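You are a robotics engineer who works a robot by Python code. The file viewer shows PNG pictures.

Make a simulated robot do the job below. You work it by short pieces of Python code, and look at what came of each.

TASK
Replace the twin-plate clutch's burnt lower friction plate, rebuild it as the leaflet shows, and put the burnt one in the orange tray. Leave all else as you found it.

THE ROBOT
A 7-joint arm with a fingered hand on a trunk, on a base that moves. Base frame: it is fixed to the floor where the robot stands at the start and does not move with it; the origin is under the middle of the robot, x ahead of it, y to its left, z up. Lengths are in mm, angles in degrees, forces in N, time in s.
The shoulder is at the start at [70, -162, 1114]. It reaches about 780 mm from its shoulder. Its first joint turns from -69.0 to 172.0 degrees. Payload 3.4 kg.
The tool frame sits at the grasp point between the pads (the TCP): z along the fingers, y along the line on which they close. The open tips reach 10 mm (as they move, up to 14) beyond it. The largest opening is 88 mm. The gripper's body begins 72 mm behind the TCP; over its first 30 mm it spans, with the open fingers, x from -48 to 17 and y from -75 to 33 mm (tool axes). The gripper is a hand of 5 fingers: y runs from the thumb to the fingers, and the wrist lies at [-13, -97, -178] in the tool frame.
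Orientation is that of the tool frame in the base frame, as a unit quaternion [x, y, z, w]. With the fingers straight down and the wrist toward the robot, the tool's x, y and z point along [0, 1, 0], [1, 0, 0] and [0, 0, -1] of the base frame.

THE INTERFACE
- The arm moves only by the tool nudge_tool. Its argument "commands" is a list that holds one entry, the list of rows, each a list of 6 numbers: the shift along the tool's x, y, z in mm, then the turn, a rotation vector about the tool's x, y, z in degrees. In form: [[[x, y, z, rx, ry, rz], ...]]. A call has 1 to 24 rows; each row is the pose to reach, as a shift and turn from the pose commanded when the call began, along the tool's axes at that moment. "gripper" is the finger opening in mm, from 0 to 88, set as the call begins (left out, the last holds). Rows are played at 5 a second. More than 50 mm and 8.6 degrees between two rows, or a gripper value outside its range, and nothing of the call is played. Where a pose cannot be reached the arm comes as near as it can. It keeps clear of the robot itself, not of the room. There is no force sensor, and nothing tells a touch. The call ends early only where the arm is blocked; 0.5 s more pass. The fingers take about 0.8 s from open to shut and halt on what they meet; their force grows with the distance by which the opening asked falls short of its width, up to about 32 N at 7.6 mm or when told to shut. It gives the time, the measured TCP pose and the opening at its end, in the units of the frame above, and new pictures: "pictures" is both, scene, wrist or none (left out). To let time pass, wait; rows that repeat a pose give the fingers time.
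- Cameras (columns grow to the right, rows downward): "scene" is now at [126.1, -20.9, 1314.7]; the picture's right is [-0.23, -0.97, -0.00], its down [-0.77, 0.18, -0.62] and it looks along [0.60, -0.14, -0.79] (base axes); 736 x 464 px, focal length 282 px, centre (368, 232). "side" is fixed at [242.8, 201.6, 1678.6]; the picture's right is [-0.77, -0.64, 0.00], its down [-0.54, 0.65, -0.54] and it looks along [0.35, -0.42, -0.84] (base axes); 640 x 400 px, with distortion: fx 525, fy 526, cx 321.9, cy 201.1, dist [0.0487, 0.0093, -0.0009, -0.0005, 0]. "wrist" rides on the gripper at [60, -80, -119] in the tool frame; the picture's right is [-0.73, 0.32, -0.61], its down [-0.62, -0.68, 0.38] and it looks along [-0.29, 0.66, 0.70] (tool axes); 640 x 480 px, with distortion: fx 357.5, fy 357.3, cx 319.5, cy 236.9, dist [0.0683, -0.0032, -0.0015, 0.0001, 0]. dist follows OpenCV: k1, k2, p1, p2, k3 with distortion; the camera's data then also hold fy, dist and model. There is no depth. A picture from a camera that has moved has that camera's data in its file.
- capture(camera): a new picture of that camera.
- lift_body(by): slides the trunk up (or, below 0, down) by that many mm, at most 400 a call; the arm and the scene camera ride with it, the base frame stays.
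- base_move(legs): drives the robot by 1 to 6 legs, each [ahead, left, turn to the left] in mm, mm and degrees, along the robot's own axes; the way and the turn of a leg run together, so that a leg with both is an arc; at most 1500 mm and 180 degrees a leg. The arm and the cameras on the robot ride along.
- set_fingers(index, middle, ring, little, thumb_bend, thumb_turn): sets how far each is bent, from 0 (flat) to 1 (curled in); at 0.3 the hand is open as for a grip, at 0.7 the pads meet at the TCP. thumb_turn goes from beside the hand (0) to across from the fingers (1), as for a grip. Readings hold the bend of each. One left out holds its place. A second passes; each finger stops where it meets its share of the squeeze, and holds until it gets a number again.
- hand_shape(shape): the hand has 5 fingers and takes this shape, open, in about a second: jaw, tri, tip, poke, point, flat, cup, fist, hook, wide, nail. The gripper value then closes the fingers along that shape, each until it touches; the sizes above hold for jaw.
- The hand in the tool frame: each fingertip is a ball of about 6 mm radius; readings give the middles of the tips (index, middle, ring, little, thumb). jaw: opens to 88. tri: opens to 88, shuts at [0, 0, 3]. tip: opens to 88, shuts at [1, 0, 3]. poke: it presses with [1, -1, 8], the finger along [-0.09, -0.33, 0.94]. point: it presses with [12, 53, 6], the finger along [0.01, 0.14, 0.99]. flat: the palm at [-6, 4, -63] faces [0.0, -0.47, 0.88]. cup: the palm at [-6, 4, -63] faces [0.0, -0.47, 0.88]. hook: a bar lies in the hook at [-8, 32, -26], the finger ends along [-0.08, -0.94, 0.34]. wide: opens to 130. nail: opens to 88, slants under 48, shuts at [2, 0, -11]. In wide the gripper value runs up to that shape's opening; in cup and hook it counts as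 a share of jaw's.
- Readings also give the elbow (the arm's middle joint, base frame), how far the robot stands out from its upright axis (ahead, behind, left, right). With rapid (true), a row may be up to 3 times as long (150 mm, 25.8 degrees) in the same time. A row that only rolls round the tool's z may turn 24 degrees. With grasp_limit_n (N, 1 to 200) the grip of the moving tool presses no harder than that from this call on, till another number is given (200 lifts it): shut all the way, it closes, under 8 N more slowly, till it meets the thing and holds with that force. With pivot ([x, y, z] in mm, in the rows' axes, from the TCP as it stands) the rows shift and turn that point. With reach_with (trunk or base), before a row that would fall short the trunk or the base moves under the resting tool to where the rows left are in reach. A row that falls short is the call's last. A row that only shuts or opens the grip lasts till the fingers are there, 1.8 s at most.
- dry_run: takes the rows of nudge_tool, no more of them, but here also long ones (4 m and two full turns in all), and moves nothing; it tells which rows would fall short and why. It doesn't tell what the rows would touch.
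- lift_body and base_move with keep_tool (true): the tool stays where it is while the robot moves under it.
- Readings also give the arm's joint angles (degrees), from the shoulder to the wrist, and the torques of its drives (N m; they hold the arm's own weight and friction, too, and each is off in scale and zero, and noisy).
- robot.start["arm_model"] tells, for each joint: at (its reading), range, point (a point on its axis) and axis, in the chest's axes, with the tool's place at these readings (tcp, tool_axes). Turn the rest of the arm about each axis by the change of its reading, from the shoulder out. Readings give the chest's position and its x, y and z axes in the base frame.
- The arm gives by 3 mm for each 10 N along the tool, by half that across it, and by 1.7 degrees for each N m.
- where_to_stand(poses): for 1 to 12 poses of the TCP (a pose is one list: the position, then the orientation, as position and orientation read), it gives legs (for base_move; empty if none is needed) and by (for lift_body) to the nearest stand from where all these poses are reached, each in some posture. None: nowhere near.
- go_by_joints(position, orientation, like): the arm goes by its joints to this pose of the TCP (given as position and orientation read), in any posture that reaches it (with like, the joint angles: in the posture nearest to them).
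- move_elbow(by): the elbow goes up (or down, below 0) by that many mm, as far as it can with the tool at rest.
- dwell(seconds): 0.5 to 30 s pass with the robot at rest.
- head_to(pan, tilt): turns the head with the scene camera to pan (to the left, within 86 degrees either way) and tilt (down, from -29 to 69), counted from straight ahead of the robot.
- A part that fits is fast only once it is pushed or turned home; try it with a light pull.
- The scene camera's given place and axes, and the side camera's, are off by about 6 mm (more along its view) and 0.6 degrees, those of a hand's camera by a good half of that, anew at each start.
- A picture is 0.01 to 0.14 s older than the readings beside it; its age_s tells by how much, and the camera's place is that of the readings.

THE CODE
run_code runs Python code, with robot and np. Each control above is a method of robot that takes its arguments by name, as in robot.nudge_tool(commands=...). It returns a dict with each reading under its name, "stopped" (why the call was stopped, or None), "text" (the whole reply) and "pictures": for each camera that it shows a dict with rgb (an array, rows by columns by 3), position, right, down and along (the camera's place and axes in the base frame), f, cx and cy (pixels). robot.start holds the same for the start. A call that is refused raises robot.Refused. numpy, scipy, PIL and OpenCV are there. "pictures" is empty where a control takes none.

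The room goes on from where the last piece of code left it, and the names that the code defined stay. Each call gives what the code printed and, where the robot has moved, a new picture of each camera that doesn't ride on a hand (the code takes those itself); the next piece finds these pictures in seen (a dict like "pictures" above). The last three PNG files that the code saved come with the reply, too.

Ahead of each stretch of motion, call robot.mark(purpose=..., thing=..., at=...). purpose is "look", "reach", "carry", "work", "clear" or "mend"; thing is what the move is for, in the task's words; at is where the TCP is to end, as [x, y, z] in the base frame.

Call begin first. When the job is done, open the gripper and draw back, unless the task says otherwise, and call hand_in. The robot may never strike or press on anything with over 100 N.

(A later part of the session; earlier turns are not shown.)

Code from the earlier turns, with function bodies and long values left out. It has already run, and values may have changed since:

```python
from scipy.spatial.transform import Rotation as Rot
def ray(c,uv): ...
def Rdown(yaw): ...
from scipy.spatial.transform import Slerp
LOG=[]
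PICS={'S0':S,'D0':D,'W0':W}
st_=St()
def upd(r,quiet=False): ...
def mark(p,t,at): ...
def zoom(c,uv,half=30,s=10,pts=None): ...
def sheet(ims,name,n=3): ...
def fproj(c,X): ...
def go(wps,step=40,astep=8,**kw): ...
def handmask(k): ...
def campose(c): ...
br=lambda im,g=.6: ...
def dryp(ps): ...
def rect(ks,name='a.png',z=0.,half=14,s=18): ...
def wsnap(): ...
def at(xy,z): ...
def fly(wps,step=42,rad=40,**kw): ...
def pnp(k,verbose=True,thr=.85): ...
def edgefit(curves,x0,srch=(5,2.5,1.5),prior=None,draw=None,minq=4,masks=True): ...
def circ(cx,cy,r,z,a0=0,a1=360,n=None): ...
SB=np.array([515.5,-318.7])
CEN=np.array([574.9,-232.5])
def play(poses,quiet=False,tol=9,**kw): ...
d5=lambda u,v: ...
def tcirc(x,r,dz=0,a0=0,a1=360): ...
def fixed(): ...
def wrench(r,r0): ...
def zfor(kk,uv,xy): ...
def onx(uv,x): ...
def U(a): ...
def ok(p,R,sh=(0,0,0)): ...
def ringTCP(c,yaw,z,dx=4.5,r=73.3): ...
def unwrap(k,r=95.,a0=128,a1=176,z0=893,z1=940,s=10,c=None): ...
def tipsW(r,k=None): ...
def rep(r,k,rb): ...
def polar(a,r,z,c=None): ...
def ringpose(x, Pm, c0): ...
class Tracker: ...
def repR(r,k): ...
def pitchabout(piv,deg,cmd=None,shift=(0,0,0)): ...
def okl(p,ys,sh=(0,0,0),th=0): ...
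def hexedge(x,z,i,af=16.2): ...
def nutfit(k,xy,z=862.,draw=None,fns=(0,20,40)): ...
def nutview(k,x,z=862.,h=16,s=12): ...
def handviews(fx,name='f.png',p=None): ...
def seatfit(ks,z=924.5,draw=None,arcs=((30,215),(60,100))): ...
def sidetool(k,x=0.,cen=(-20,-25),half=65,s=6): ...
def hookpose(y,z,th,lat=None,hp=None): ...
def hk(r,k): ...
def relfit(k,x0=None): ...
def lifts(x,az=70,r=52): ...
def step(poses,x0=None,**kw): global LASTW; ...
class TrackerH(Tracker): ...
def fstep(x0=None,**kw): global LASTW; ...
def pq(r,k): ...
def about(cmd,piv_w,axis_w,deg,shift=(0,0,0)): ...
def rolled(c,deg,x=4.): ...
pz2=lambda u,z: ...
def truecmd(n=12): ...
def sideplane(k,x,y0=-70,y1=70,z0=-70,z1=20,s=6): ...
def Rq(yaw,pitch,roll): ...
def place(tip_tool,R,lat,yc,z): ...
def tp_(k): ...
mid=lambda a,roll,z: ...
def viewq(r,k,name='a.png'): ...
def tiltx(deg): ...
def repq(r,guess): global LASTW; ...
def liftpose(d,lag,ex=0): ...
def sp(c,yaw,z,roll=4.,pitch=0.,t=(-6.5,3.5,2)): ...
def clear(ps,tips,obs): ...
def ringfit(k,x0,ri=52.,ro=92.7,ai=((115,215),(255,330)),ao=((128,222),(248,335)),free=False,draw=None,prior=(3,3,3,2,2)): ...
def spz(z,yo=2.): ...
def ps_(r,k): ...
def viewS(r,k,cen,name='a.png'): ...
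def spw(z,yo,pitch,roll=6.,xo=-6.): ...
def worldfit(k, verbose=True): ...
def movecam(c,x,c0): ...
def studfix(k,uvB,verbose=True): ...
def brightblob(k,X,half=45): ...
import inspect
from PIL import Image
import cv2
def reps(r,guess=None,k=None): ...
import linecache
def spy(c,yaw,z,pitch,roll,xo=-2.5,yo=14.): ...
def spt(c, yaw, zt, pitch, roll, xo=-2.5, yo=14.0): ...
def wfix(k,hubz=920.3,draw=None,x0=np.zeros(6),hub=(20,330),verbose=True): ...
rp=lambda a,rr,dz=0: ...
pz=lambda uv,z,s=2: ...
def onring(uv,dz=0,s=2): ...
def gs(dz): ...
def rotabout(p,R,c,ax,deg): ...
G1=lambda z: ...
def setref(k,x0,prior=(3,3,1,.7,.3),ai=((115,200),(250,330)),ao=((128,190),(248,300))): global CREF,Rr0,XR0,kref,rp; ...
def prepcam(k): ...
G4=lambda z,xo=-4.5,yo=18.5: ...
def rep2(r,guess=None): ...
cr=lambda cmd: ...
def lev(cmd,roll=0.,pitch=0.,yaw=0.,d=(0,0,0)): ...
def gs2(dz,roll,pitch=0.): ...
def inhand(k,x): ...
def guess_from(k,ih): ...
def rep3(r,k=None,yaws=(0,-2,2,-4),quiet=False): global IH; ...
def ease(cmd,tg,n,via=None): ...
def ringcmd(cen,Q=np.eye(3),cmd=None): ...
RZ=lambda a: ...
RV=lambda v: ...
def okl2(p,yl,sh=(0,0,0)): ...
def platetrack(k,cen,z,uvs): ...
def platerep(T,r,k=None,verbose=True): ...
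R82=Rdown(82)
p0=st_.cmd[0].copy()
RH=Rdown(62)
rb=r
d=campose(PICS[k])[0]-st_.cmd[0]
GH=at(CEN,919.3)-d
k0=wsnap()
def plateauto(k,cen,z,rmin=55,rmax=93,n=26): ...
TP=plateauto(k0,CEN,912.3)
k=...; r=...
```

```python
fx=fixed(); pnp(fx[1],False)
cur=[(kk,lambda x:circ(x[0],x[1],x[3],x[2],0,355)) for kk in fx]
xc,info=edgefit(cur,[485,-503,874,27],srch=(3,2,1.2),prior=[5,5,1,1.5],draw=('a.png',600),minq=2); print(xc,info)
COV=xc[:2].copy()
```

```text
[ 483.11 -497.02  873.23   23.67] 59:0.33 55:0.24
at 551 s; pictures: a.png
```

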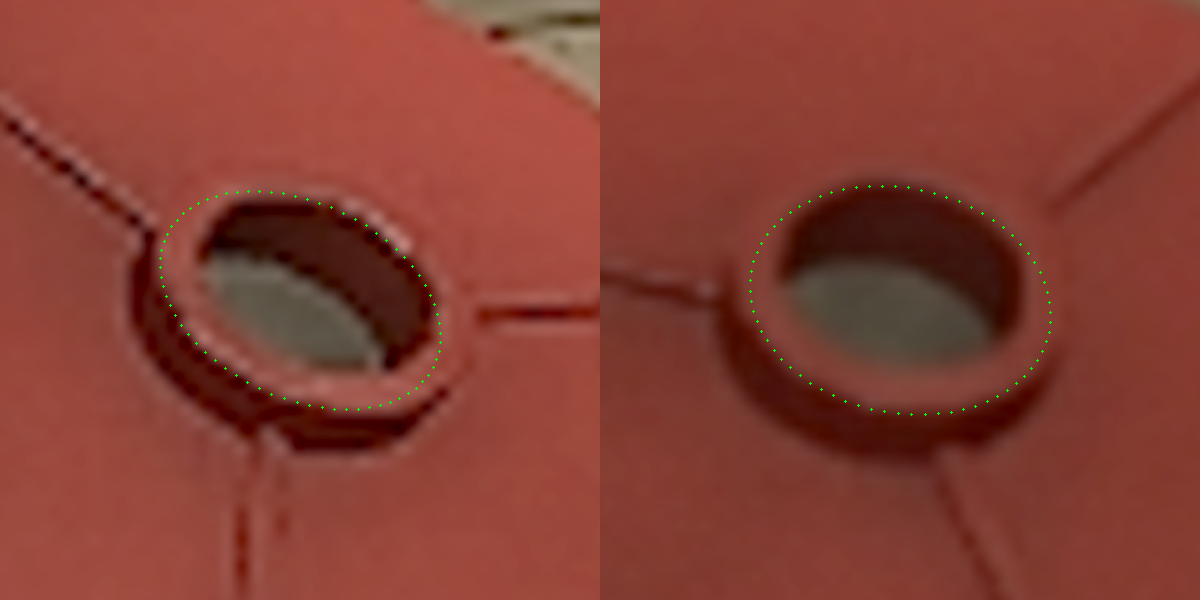

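```python
COV=np.array([485.,-501.5]); RC2=Rdown(45)
t1=(at(COV,912),RC2); print(dryp([(at(COV+[10,50],995),Rdown(50)),t1,(at(COV,886),RC2)]))
mark('carry','upper friction plate',at(COV,888))
def bez(cmd,ctrl,tg,n,e=1.):
    Pn=[cmd[0]]+[np.array(c,float) for c in ctrl]+[tg[0]]; sl=Slerp([0,1],Rot.from_matrix([cmd[1],tg[1]]))
    def B(u):
        Q=list(Pn)
        while len(Q)>1: Q=[a*(1-u)+b*u for a,b in zip(Q[:-1],Q[1:])]
        return Q[0]
    us=np.linspace(0,1,201); pts=np.array([B(u) for u in us]); L=np.r_[0,np.cumsum(np.linalg.norm(np.diff(pts,axis=0),axis=1))]; out=[]
    for t in np.linspace(0,1,n+1)[1:]:
        s=e*t*t*(3-2*t)+(1-e)*t; u=np.interp(s*L[-1],L,us); out.append((B(u),sl(s).as_matrix()))
    return out
ps=bez(st_.cmd,[(530,-400,1012),at(COV,1020)],t1,17)
print(np.round([p for p,_ in ps]).tolist())
for p,_ in ps:
    if np.linalg.norm(p[:2]-SB[:2])<92+7+6 and p[2]<994: print('low near stud',p)
```

```text
every row is in reach
fingertips at the last pose, as now bent (base frame): [[496.0, -480.0, 882.0], [506.0, -492.0, 882.0], [498.0, -520.0, 940.0], [504.0, -527.0, 944.0], [470.0, -518.0, 882.0]]
[[574.0, -236.0, 1000.0], [572.0, -245.0, 1001.0], [568.0, -259.0, 1002.0], [562.0, -278.0, 1003.0], [556.0, -300.0, 1005.0], [548.0, -325.0, 1006.0], [540.0, -352.0, 1007.0], [531.0, -380.0, 1006.0], [521.0, -408.0, 1005.0], [511.0, -435.0, 1000.0], [502.0, -460.0, 991.0], [494.0, -480.0, 976.0], [489.0, -493.0, 958.0], [486.0, -499.0, 940.0], [485.0, -501.0, 925.0], [485.0, -501.0, 915.0], [485.0, -502.0, 912.0]]
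at 551 s; pictures: scene, side
```

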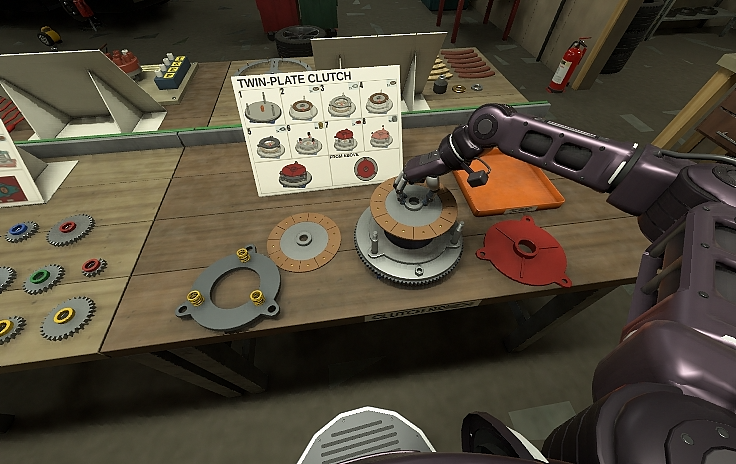

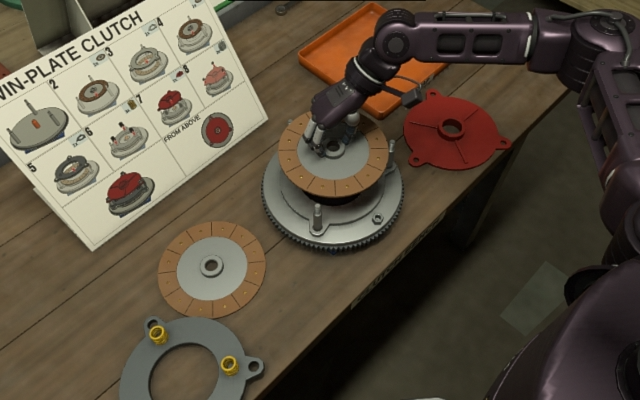

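```python
r=play(ps,quiet=True); k=wsnap(); pnp(k); platerep(TP,r,k); rb=r
Image.fromarray(PICS[k]['rgb']).resize((1280,960),Image.LANCZOS).save('b.png')
```

```text
W270 n 16 med 0.24 sg [0.55 0.54 0.56] tcp [ 484.89 -502.7   910.67] -cmd [-0.11 -1.2  -1.33] rot [0.48 0.15 0.14]
W270 e 0.657 plate centre [ 479.9 -505.1  904.8] normal [ 3.6 -4.4] | slip in tool [ 1.3 -5.5 -4.7] turn [-0.4  5.6 -1.9] tips [[7.3, 4.7, 3.2], [-8.8, 1.3, 2.0], [0.1, 1.5, 0.6]] t 555.0
at 555 s; pictures: scene, side, b.png
```

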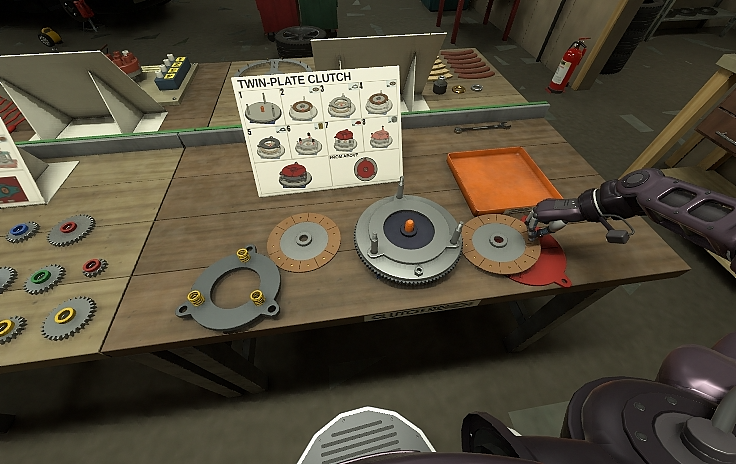

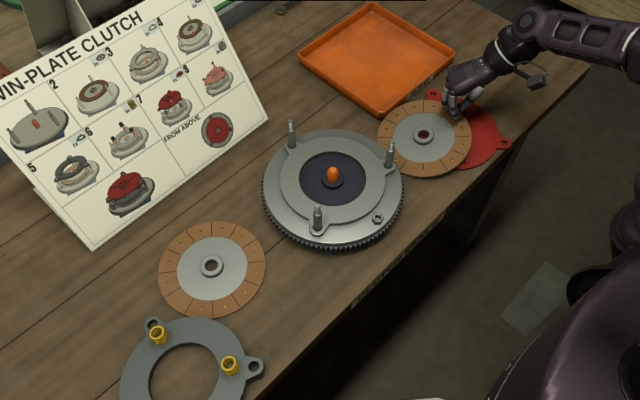

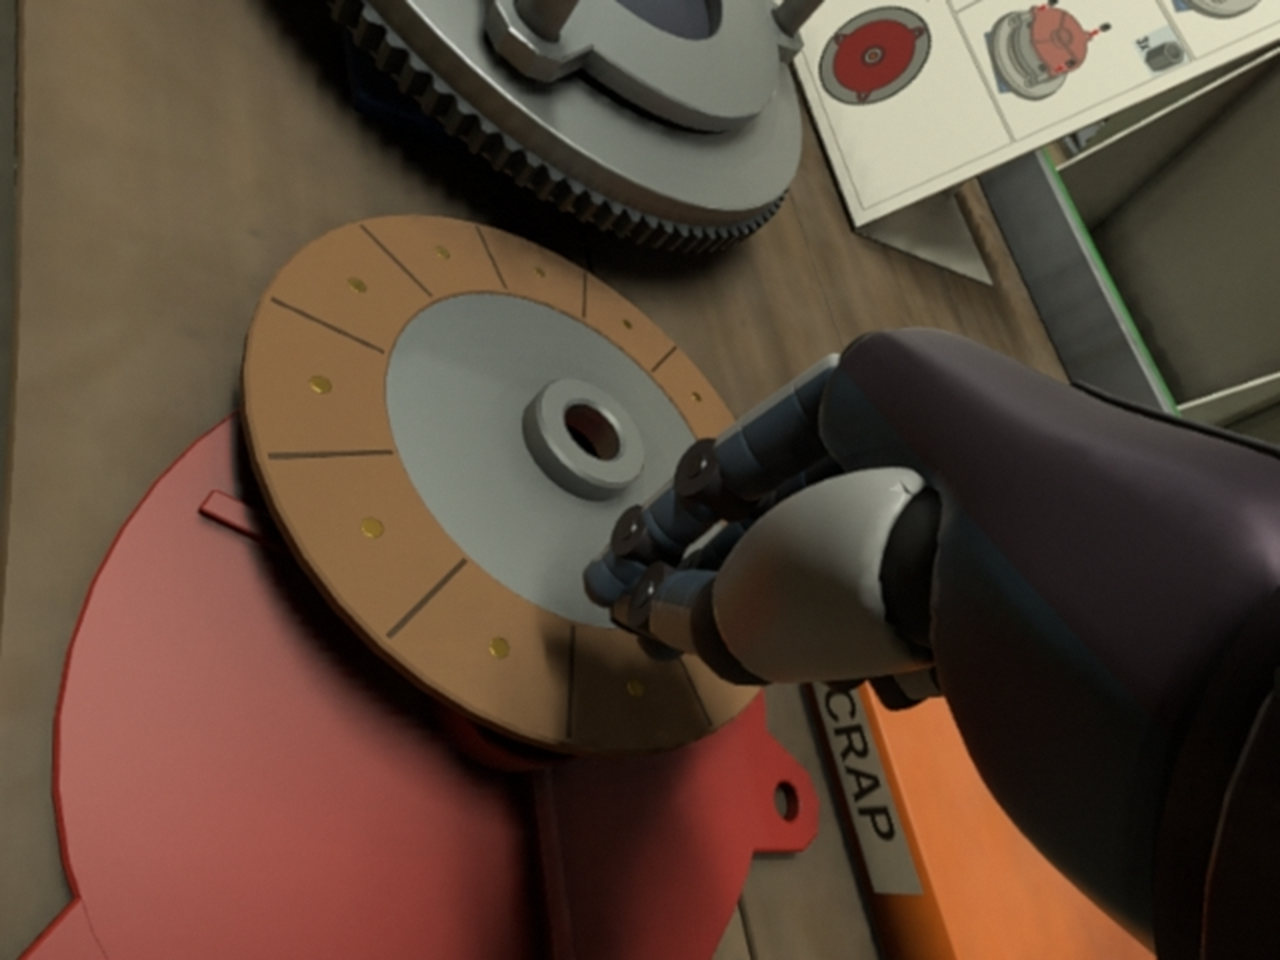

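```python
for L in LOG[-6:]: print(round(L['time'],1),L['position'],L['joint angles'],L['chest position'],L['elbow'],L['finger_gap'])
k=wsnap(); pnp(k); fx=fixed(); pnp(fx[1],False)
x0=[512,-436,866,0,0]
best=None
for g in ([512,-436,866,-8,3],[515,-430,866,-9,4],[510,-440,868,-7,3]):
    cur=[(kk,lambda x:tcirc(x,92,0,20,200)) for kk in fx]+[(k,lambda x:tcirc(x,92,0,30,200)),(k,lambda x:tcirc(x,56,0,30,220)),(k,lambda x:tcirc(x,10.2,8,0,350))]+[(kk,lambda x:tcirc(x,56,0,0,280)) for kk in fx]
    x,info=edgefit(cur,g,srch=(12,8,4,2,1.2),prior=[10,10,6,6,6],minq=2); print(np.round(x,1),info)
x,info=edgefit(cur,x,srch=(2,1.2),prior=[10,10,6,6,6],minq=2,draw=('a.png',560))
XUP=x
```

```text
544.0 [574.3, -232.6, 924.2] [72.6, 58.5, -89.7, 89.3, 106.1, -45.4, -42.9] [65.2, -22.5, 1226.4] [311.3, -427.8, 1171.6] 32.9
545.6 [574.7, -231.8, 926.9] [73.0, 59.0, -89.3, 89.9, 106.2, -45.9, -42.6] [67.3, -23.3, 1225.9] [312.1, -430.5, 1172.1] 30.4
547.1 [574.7, -231.8, 926.9] [73.0, 59.0, -89.3, 89.9, 106.2, -45.9, -42.5] [67.2, -23.5, 1225.9] [312.1, -430.5, 1172.1] 30.0
549.1 [575.4, -233.5, 954.7] [75.6, 60.2, -88.1, 91.9, 105.9, -49.0, -40.1] [67.2, -23.3, 1225.9] [308.2, -434.6, 1184.0] 29.9
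551.1 [575.5, -232.3, 999.6] [80.2, 61.5, -85.6, 94.4, 106.3, -54.7, -36.3] [67.3, -23.3, 1225.9] [306.4, -439.8, 1201.5] 29.9
555.0 [485.4, -500.5, 911.4] [60.6, 81.0, -85.0, 66.1, 136.7, -54.5, -82.3] [64.7, -23.9, 1228.2] [206.4, -483.6, 1193.8] 0.0
W271 n 16 med 0.26 sg [0.55 0.55 0.56] tcp [ 484.89 -502.76  910.7 ] -cmd [-0.11 -1.26 -1.3 ] rot [0.48 0.15 0.14]
[ 513.1 -446.4  871.6   -8.9    4.6] 31:0.26 22:0.37 20:0.30 0 60:0.31 21:0.44 20:0.65
[ 513.  -446.5  871.6   -8.9    4.6] 30:0.28 22:0.38 20:0.32 0 60:0.30 21:0.42 21:0.60
[ 516.5 -444.5  867.5   -8.1    4. ] 26:0.40 21:0.24 34:0.31 0 56:0.18 29:0.76 15:0.85
at 555 s; pictures: a.png
```

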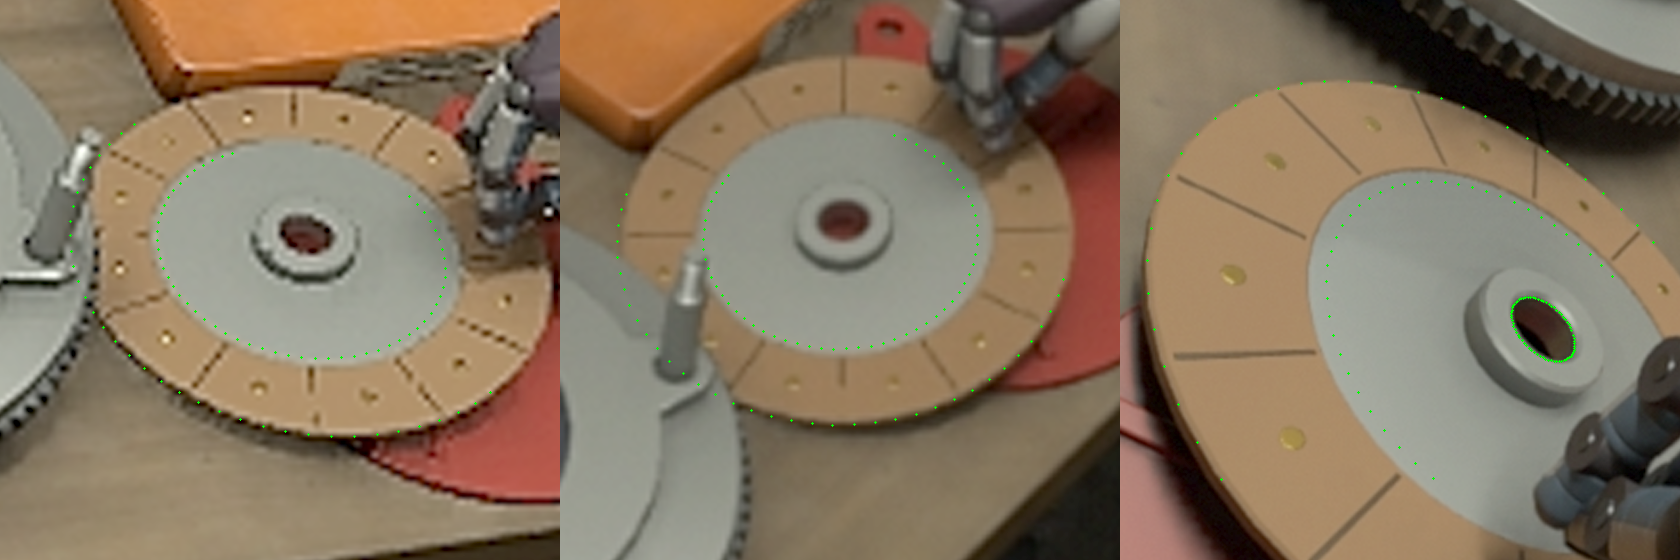

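```python
ims=[]
for kk,L in (('W264',None),('W265',None),('W269',None)):
    c=PICS[kk]; p,R=campose(c); T=c['tips'][[0,1,4]]@R.T+p
    ims.append(br(zoom(c,(315,305),85,6,pts=fproj(c,T)),.6))
sheet(ims[:1]+ims[2:],'a.png',2)
ims=[]
for kk in ('W241','W253','W254','W258'):
    c=PICS[kk]; p,R=campose(c); T=c['tips'][[0,1,4]]@R.T+p; u=fproj(c,T)
    ims.append(br(zoom(c,u[2],36,12,pts=u),.55))
sheet(ims,'b.png',2)
```

```text
at 555 s; pictures: b.png
```

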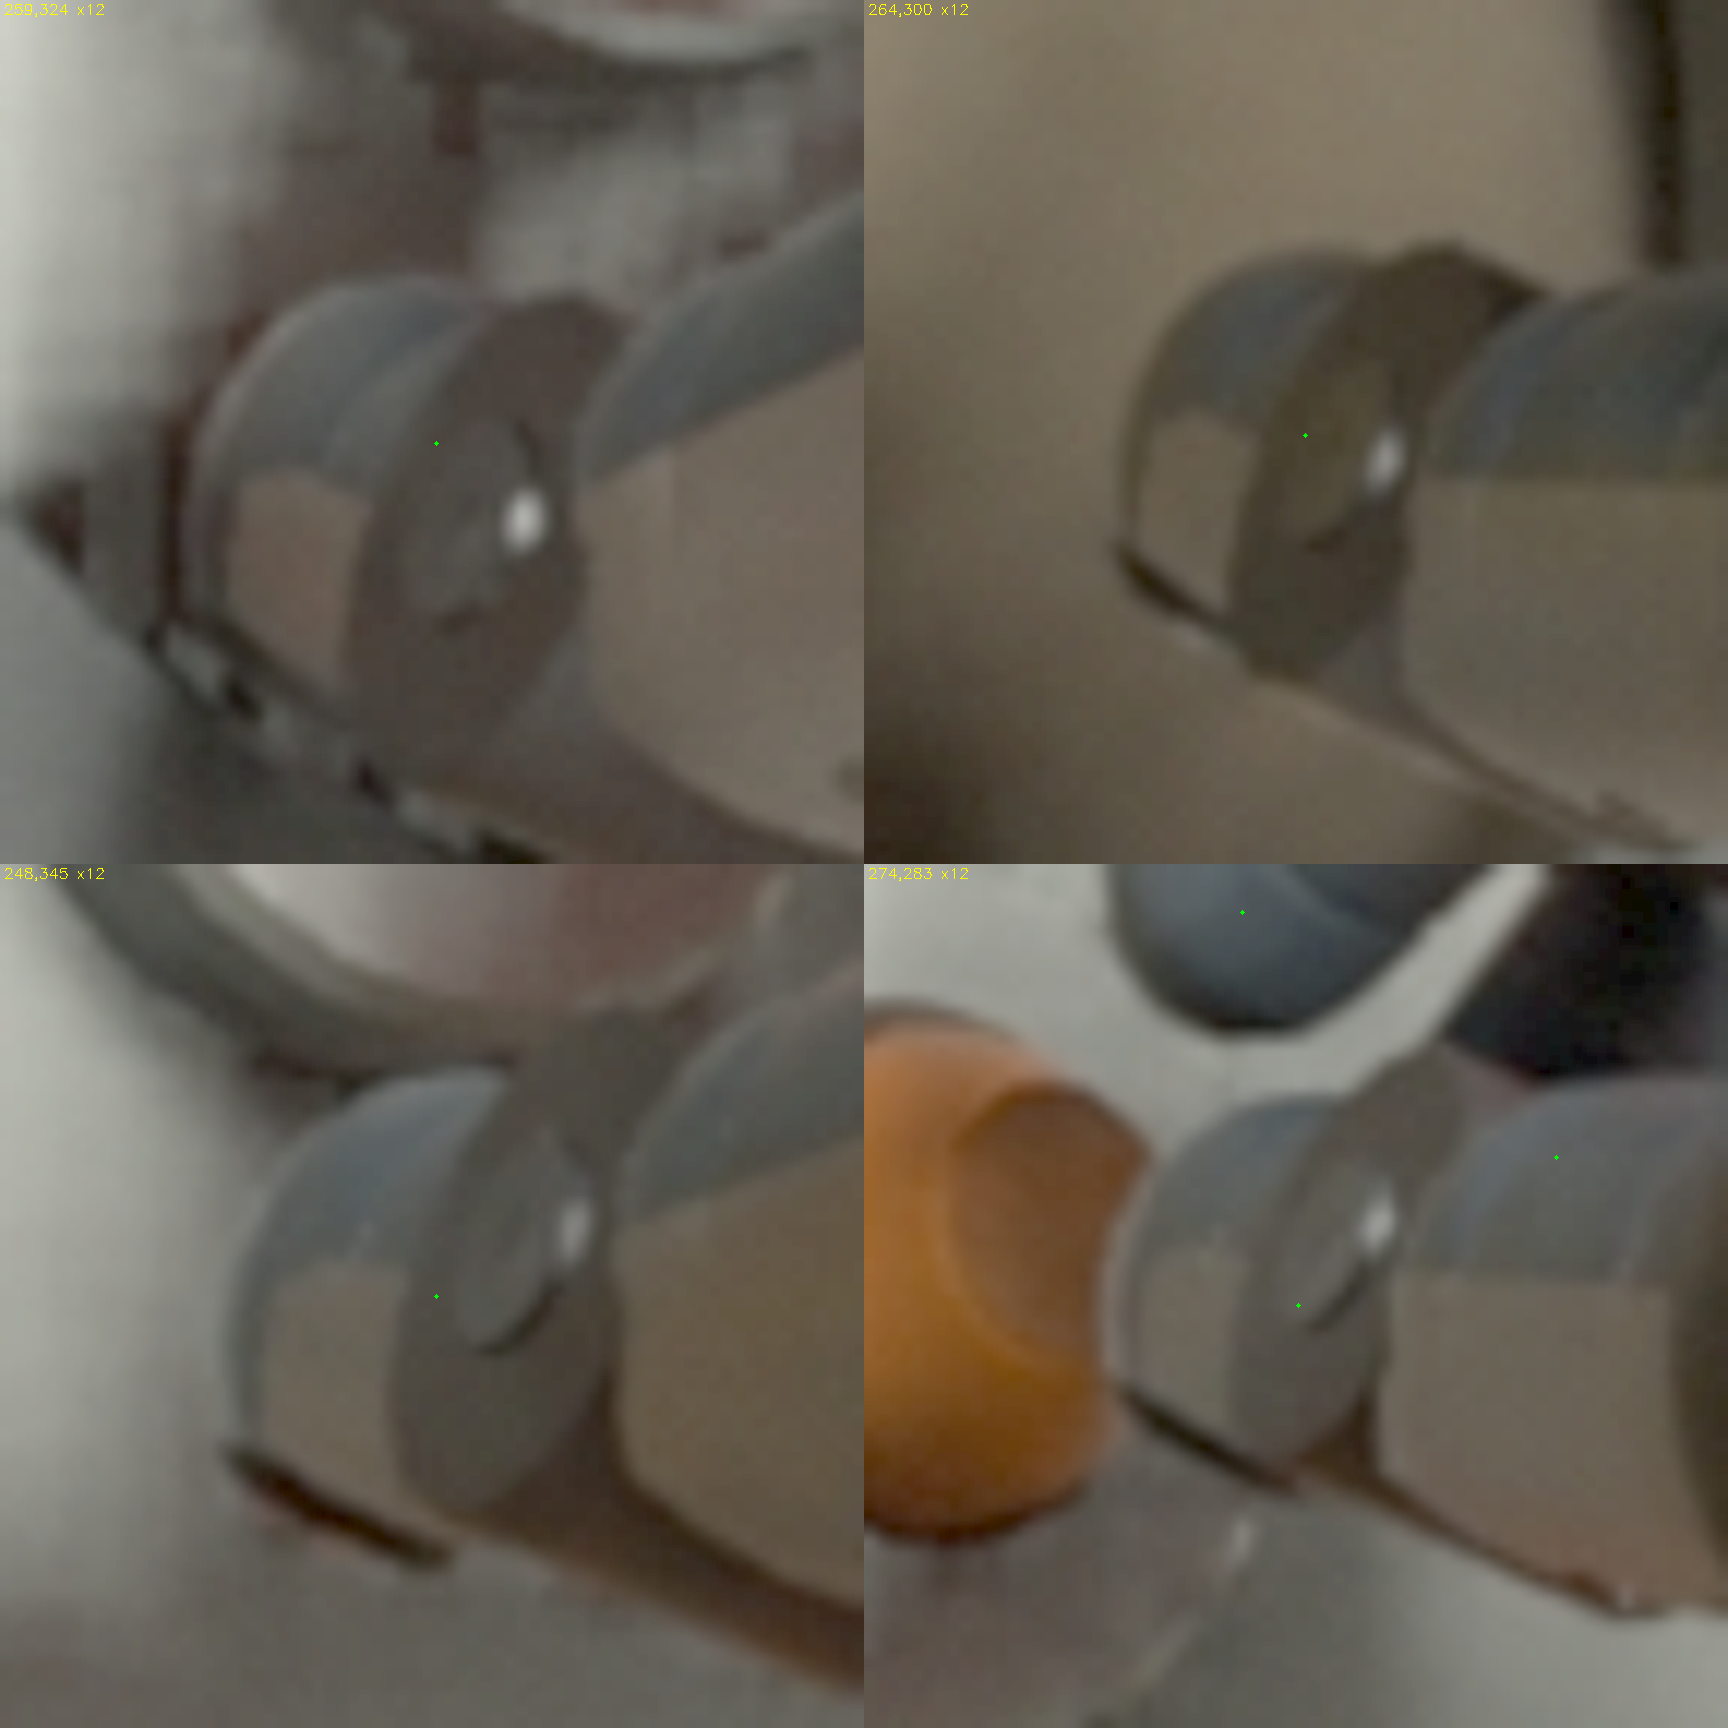

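```python
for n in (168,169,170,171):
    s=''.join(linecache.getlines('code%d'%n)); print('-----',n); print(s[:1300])
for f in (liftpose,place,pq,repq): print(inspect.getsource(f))
for L in LOG:
    if 418<L['time']<446: print(round(L['time'],1),np.round(L['position'],1),np.array(L['fingertips'])[[0,2,4]].tolist(),L['bend'])
fx=fixed(); pnp(fx[1],False)
cur=[(kk,lambda x:circ(x[0],x[1],x[3],x[2],0,355)) for kk in fx]+[(kk,lambda x:circ(x[0],x[1],x[4],x[2],10,100)) for kk in fx]
print(edgefit(cur,[575,-232.5,908.3,52,95],srch=(3,2,1.2),prior=[2,2,.5,5,2],draw=('a.png',700),minq=2))
```

```text
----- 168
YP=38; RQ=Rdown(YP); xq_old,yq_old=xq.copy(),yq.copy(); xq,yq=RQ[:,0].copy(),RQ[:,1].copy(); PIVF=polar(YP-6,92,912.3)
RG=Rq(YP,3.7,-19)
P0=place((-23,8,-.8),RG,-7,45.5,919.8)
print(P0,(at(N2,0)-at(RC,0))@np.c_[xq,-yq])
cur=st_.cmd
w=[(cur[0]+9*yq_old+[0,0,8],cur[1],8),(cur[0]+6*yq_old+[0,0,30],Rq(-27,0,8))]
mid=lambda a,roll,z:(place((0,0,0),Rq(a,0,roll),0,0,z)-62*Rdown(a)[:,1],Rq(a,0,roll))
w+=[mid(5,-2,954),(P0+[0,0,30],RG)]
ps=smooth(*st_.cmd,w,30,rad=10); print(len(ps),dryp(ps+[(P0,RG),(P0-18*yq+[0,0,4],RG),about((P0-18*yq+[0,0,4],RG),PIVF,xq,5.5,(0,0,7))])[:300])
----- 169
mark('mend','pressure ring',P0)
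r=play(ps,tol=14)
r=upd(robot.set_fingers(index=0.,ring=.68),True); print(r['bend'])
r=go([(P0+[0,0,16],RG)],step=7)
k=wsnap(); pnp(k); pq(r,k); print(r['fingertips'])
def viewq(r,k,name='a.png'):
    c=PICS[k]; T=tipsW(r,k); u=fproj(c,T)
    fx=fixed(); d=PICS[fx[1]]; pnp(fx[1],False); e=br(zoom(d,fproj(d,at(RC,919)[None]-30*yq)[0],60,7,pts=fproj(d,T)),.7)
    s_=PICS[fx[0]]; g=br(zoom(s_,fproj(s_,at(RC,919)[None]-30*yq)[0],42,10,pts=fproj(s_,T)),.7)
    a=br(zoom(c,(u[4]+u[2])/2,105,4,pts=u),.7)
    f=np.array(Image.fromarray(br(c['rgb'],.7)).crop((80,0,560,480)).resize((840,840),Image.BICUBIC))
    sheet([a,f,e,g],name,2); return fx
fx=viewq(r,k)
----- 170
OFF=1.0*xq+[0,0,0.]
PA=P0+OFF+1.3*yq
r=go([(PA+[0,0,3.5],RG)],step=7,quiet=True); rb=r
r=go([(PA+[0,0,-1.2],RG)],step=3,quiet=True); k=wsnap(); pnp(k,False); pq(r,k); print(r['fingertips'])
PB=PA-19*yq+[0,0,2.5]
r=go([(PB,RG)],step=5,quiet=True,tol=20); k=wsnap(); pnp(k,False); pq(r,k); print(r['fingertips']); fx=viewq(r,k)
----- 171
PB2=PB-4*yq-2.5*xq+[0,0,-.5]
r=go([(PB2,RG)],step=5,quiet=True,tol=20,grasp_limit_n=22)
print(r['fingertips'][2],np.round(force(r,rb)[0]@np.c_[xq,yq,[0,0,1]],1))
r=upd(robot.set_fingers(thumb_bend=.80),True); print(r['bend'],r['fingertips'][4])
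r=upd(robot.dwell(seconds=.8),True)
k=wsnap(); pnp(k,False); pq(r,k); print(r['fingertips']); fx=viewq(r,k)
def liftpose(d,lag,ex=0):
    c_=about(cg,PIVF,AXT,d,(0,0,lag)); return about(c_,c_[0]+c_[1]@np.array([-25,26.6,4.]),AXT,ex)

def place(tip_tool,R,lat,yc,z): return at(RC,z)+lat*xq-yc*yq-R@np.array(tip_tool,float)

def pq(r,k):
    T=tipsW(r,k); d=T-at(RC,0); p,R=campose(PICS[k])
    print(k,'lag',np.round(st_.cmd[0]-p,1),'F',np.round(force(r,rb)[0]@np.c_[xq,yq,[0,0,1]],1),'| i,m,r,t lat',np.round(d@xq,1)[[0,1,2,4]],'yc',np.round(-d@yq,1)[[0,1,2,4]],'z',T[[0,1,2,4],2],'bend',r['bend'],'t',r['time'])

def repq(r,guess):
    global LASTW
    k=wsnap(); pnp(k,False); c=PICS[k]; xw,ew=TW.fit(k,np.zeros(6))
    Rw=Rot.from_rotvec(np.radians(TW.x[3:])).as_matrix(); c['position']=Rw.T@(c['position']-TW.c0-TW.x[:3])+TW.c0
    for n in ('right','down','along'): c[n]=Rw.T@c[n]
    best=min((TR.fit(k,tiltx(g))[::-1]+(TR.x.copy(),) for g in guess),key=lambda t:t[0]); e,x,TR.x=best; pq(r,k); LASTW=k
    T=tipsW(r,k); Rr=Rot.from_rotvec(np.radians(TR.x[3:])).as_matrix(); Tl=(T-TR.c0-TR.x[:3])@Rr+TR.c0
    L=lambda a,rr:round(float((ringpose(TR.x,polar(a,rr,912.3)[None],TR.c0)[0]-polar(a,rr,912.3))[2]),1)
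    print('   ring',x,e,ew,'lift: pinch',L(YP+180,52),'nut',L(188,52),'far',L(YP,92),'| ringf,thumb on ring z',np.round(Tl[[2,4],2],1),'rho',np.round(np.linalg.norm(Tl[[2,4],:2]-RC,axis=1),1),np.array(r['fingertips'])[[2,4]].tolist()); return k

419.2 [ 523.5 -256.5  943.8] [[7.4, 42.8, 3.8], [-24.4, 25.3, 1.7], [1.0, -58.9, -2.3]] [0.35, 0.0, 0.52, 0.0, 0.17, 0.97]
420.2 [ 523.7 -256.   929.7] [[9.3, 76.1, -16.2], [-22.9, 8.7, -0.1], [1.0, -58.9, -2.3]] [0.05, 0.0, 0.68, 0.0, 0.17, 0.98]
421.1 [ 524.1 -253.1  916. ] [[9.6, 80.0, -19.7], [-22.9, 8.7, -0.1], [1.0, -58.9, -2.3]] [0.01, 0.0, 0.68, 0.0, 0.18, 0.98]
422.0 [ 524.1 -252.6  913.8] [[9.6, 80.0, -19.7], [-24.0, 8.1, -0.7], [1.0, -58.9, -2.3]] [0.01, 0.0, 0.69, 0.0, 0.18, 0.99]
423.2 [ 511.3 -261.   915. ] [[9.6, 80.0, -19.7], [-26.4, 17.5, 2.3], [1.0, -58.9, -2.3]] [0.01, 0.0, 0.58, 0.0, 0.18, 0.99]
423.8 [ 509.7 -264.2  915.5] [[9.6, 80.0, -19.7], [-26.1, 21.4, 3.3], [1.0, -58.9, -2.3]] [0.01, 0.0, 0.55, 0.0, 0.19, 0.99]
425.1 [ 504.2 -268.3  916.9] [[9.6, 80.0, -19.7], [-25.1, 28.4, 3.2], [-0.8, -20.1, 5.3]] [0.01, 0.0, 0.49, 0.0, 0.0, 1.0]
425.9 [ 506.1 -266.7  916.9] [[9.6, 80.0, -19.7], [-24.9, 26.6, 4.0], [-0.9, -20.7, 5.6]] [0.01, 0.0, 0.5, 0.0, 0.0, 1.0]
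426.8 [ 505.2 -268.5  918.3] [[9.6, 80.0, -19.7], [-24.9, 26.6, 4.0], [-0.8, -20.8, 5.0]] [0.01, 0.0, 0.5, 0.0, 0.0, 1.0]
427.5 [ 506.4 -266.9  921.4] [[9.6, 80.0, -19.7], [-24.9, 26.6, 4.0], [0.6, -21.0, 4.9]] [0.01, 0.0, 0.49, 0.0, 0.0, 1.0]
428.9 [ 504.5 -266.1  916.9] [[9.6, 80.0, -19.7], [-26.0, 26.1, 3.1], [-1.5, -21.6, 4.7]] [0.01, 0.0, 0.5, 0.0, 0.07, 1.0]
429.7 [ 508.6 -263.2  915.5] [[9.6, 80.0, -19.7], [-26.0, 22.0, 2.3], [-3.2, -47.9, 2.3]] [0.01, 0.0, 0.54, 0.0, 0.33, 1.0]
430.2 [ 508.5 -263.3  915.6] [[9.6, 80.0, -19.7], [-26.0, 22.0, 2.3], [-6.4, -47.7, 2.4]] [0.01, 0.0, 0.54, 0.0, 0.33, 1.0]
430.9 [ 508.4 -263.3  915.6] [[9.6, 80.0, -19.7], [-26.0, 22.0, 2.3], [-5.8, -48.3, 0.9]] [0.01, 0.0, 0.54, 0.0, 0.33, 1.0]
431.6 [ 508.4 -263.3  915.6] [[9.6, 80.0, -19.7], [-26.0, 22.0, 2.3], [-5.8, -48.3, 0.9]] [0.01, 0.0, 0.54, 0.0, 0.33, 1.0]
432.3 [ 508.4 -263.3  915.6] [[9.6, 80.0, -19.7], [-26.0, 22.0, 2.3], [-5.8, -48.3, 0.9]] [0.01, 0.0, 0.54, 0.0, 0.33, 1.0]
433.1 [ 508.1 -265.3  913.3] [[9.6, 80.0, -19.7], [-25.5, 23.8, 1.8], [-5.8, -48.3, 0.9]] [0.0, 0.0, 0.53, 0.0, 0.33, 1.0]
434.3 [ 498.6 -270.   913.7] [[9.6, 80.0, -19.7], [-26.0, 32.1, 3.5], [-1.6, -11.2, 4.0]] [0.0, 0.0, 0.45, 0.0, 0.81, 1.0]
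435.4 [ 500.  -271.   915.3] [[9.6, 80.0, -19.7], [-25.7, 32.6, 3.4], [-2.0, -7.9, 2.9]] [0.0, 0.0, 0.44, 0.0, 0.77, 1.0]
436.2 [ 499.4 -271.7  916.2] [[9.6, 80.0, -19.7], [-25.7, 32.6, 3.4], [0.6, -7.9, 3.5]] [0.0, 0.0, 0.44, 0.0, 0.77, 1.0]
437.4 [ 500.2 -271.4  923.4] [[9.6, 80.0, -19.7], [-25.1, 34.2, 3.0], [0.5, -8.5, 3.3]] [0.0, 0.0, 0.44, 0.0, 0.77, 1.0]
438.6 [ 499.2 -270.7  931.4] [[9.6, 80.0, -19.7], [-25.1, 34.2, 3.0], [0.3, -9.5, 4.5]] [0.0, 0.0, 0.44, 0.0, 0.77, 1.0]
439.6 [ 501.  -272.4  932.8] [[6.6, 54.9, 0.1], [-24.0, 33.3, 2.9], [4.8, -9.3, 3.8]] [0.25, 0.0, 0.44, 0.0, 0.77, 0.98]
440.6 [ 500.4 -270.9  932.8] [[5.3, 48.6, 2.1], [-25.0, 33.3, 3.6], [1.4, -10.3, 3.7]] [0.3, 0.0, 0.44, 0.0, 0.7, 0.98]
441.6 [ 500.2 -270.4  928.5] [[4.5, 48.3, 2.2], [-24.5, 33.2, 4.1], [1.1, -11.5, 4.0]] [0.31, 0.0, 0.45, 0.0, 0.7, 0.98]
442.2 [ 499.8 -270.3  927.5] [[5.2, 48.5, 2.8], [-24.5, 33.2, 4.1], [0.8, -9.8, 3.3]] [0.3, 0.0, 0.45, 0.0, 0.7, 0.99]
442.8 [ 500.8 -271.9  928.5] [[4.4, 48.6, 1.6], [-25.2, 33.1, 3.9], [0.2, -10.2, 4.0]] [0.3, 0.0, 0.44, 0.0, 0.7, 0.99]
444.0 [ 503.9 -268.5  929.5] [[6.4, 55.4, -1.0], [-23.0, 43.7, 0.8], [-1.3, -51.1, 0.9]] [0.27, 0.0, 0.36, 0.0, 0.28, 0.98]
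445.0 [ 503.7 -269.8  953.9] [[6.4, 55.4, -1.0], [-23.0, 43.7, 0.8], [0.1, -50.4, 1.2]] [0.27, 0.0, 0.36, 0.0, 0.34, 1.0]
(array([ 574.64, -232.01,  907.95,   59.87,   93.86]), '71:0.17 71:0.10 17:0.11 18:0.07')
at 555 s; pictures: a.png
```

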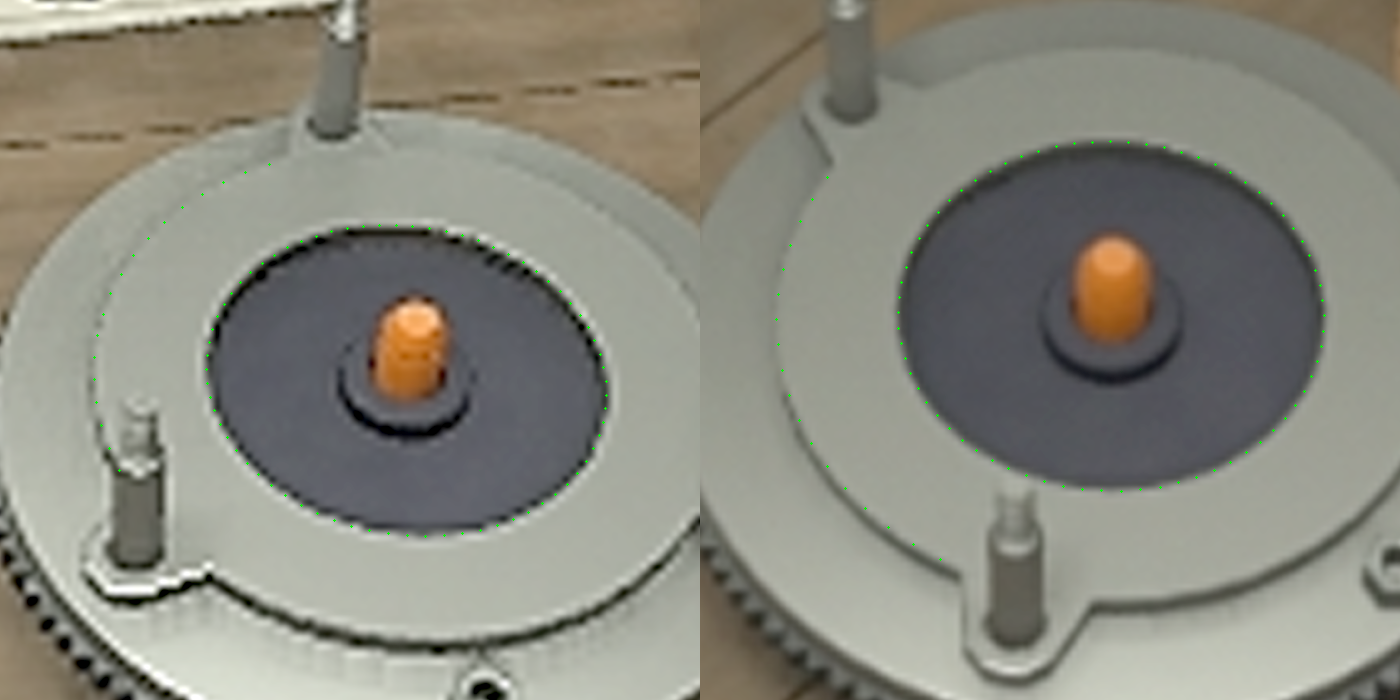

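```python
cur=[(kk,lambda x:circ(x[0],x[1],5.3,908.3,0,340,12)) for kk in fx]
xn,info=edgefit(cur,[464.5,-216],srch=(2,1.2),prior=[3,3],minq=2); print(xn,info)
NR=np.array([464.3,-215.6])
mark('reach','nut',at(NR,908))
r=go([(st_.cmd[0]+[-4,4,16],st_.cmd[1])],step=16,quiet=True,gripper=26,grasp_limit_n=6)
r=upd(robot.hand_shape(shape='tip'),True)
r=fly([(np.array([462,-420,1000.]),Rdown(58)),(np.array([452,-270,1002.]),Rdown(78)),(at(NR,965),R82),(at(NR,926),R82,16)],gripper=28,step=44,rad=35,quiet=True)
k=wsnap(); pnp(k); print(np.array(r['fingertips'])[[0,4]].tolist()); wfix(k,hubz=908.3)
Image.fromarray(br(PICS[k]['rgb'],.8)).resize((1280,960),Image.LANCZOS).save('b.png'); rect([k],'a.png',z=float(campose(PICS[k])[0][2]-908.3),half=22,s=14)
```

```text
[ 462.6  -217.48] 8:0.13 7:0.15
W272 n 4 med 0.61 sg [0.55 0.55 0.68] tcp [ 465.05 -217.33  924.43] -cmd [ 0.75 -1.73 -1.57] rot [-0.01  0.01 -0.21]
[[0.4, 20.0, 2.8], [0.4, -20.6, 3.4]]
W272 wfix [-1.17  0.03 -0.42  0.03 -0.    0.01] 0 0 8:0.30 14:0.17 tcp-reading [ 1.7  0.3 -0. ] tcp-cmd [ 1.9 -1.8 -1.1]
at 560 s; pictures: scene, side, b.png, a.png
```

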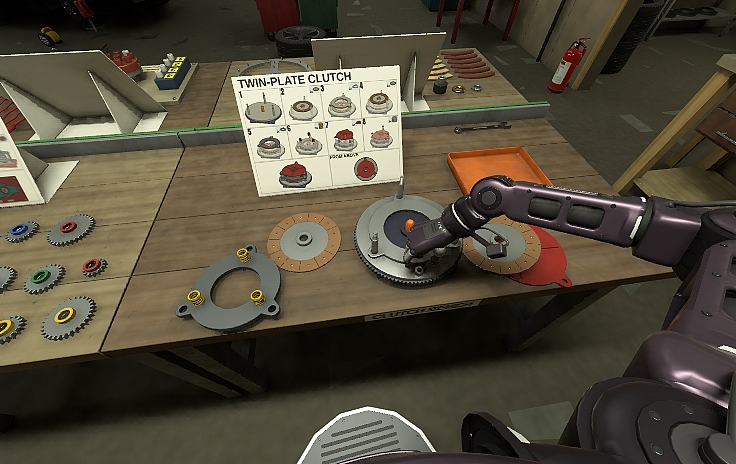

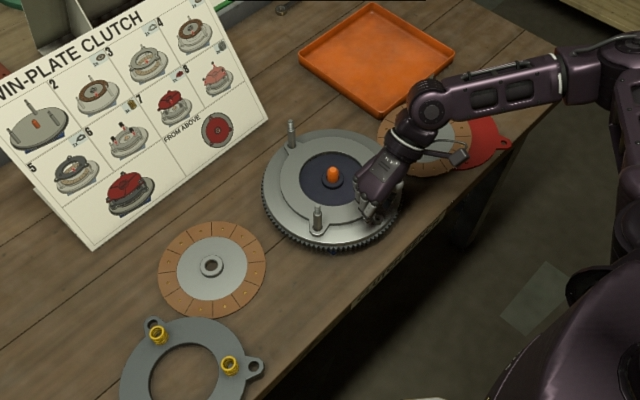

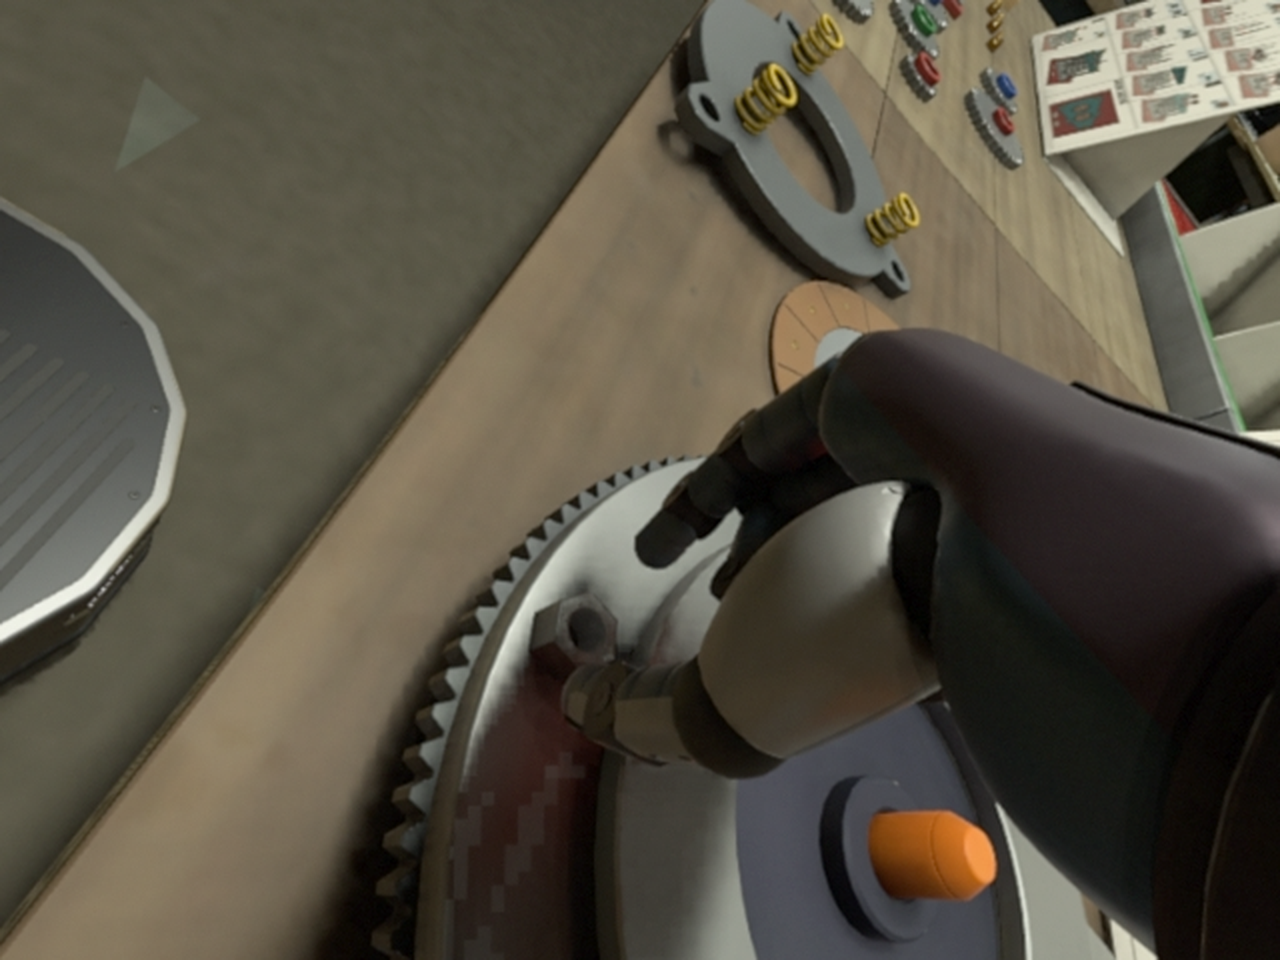

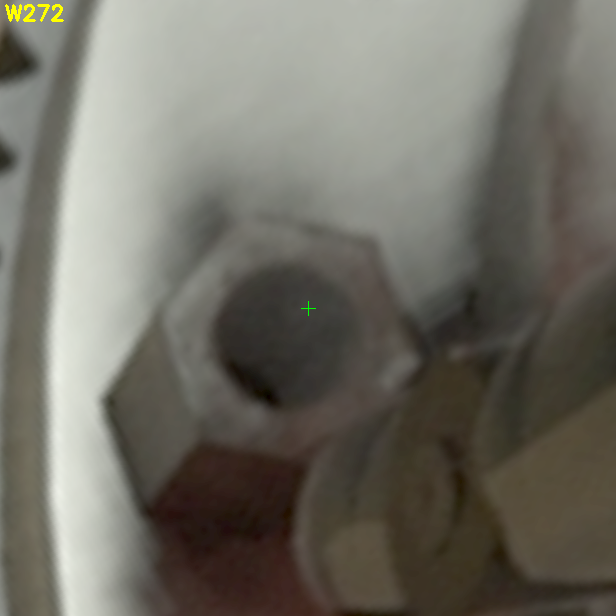

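```python
R71=Rdown(71); G=st_.cmd[0]+1.0*R82[:,0]-1.9*R82[:,1]+[0,0,-16.4]; rb=st_.r
r=go([(G+[0,0,7],R71),(G,R71)],step=7,astep=6,quiet=True); print(np.round(wrench(r,rb)[0][:3],1))
r=play([st_.cmd]*3,gripper=10,grasp_limit_n=6,quiet=True); k1=wsnap(); print(np.array(r['fingertips'])[[0,4]].tolist(),r['finger_gap'])
rect([k1],'a.png',z=0.,half=22,s=14)
YP=28.; RQ=Rdown(YP); xq,yq=RQ[:,0].copy(),RQ[:,1].copy(); RC=np.array([574.8,-232.3])
N2=(at(RC,0)+18.5*xq-37*yq)[:2]; print(N2,np.linalg.norm(N2-RC))
```

```text
[ 0.1 -0.4 -3. ]
[[0.6, 13.0, 4.0], [0.2, -12.6, 3.2]] 11.5
[ 533.45 -233.34] 41.367257583746095
at 563 s; pictures: scene, side, a.png
```

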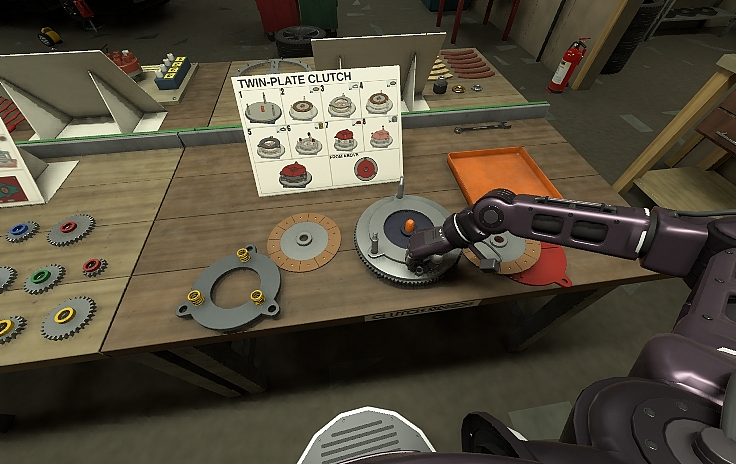

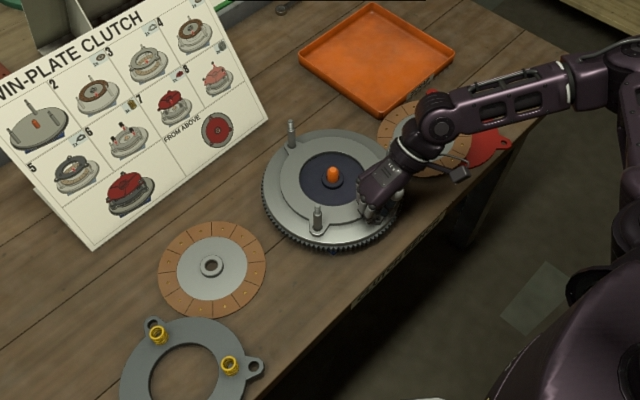

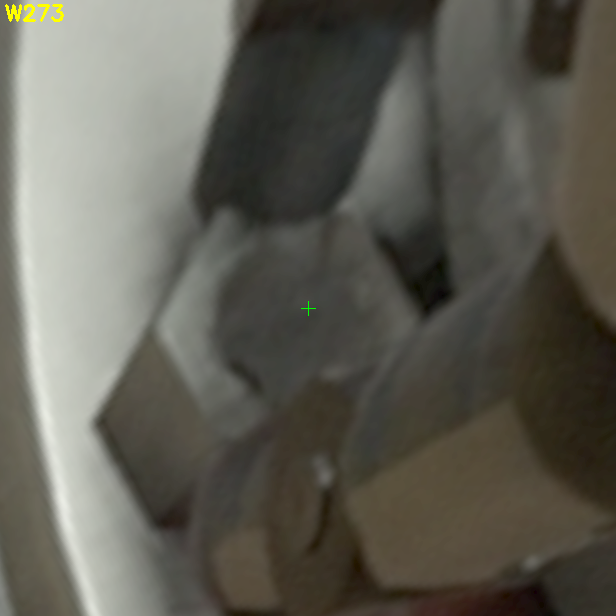

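```python
R88=Rdown(88); G2=at(N2,912.4)-1.4*R88[:,0]+.7*R88[:,1]
mark('carry','nut',G2); p0=st_.cmd[0].copy()
r=fly([(p0+[0,0,10],R71,10),(p0+[12,-2,25],Rdown(74)),(at(G2+[-8,2,0],934),Rdown(86)),(at(G2,922),R88)],step=26,rad=10,quiet=True); k=wsnap(); pnp(k); wfix(k,hubz=908.3); rb=r
d=campose(PICS[k])[0]-st_.cmd[0]
r=go([(G2-d,R88)],step=4,quiet=True); k=wsnap(); print(np.round(wrench(r,rb)[0][:3],1),np.array(r['fingertips'])[[0,4]].tolist()); wfix(k,hubz=908.3)
rect([k],'a.png',z=0.,half=22,s=14); Image.fromarray(br(PICS[k]['rgb'],.8)).resize((1280,960),Image.LANCZOS).save('b.png')
```

```text
W274 n 5 med 0.46 sg [0.5  0.52 0.67] tcp [ 534.96 -234.06  921.59] -cmd [ 0.09 -1.38 -0.41] rot [0.27 0.37 0.12]
W274 wfix [-0.62 -0.68 -1.03  0.12  0.18 -0.17] 0 12:0.30 3:0.09 5:0.07 tcp-reading [ 1.3 -1.4  0. ] tcp-cmd [ 0.7 -0.7  0.6]
[-2.8 -0.7 -0.5] [[0.9, 12.6, 3.9], [0.2, -12.6, 3.2]]
W275 wfix [ 0.85  5.47 -0.85 -0.04 -0.04  0.03] 0 10:0.12 1:0.02 6:0.26 tcp-reading [-1.2 -6.8  1.8] tcp-cmd [-0.9 -5.8  3.1]
at 565 s; pictures: scene, side, a.png, b.png
```

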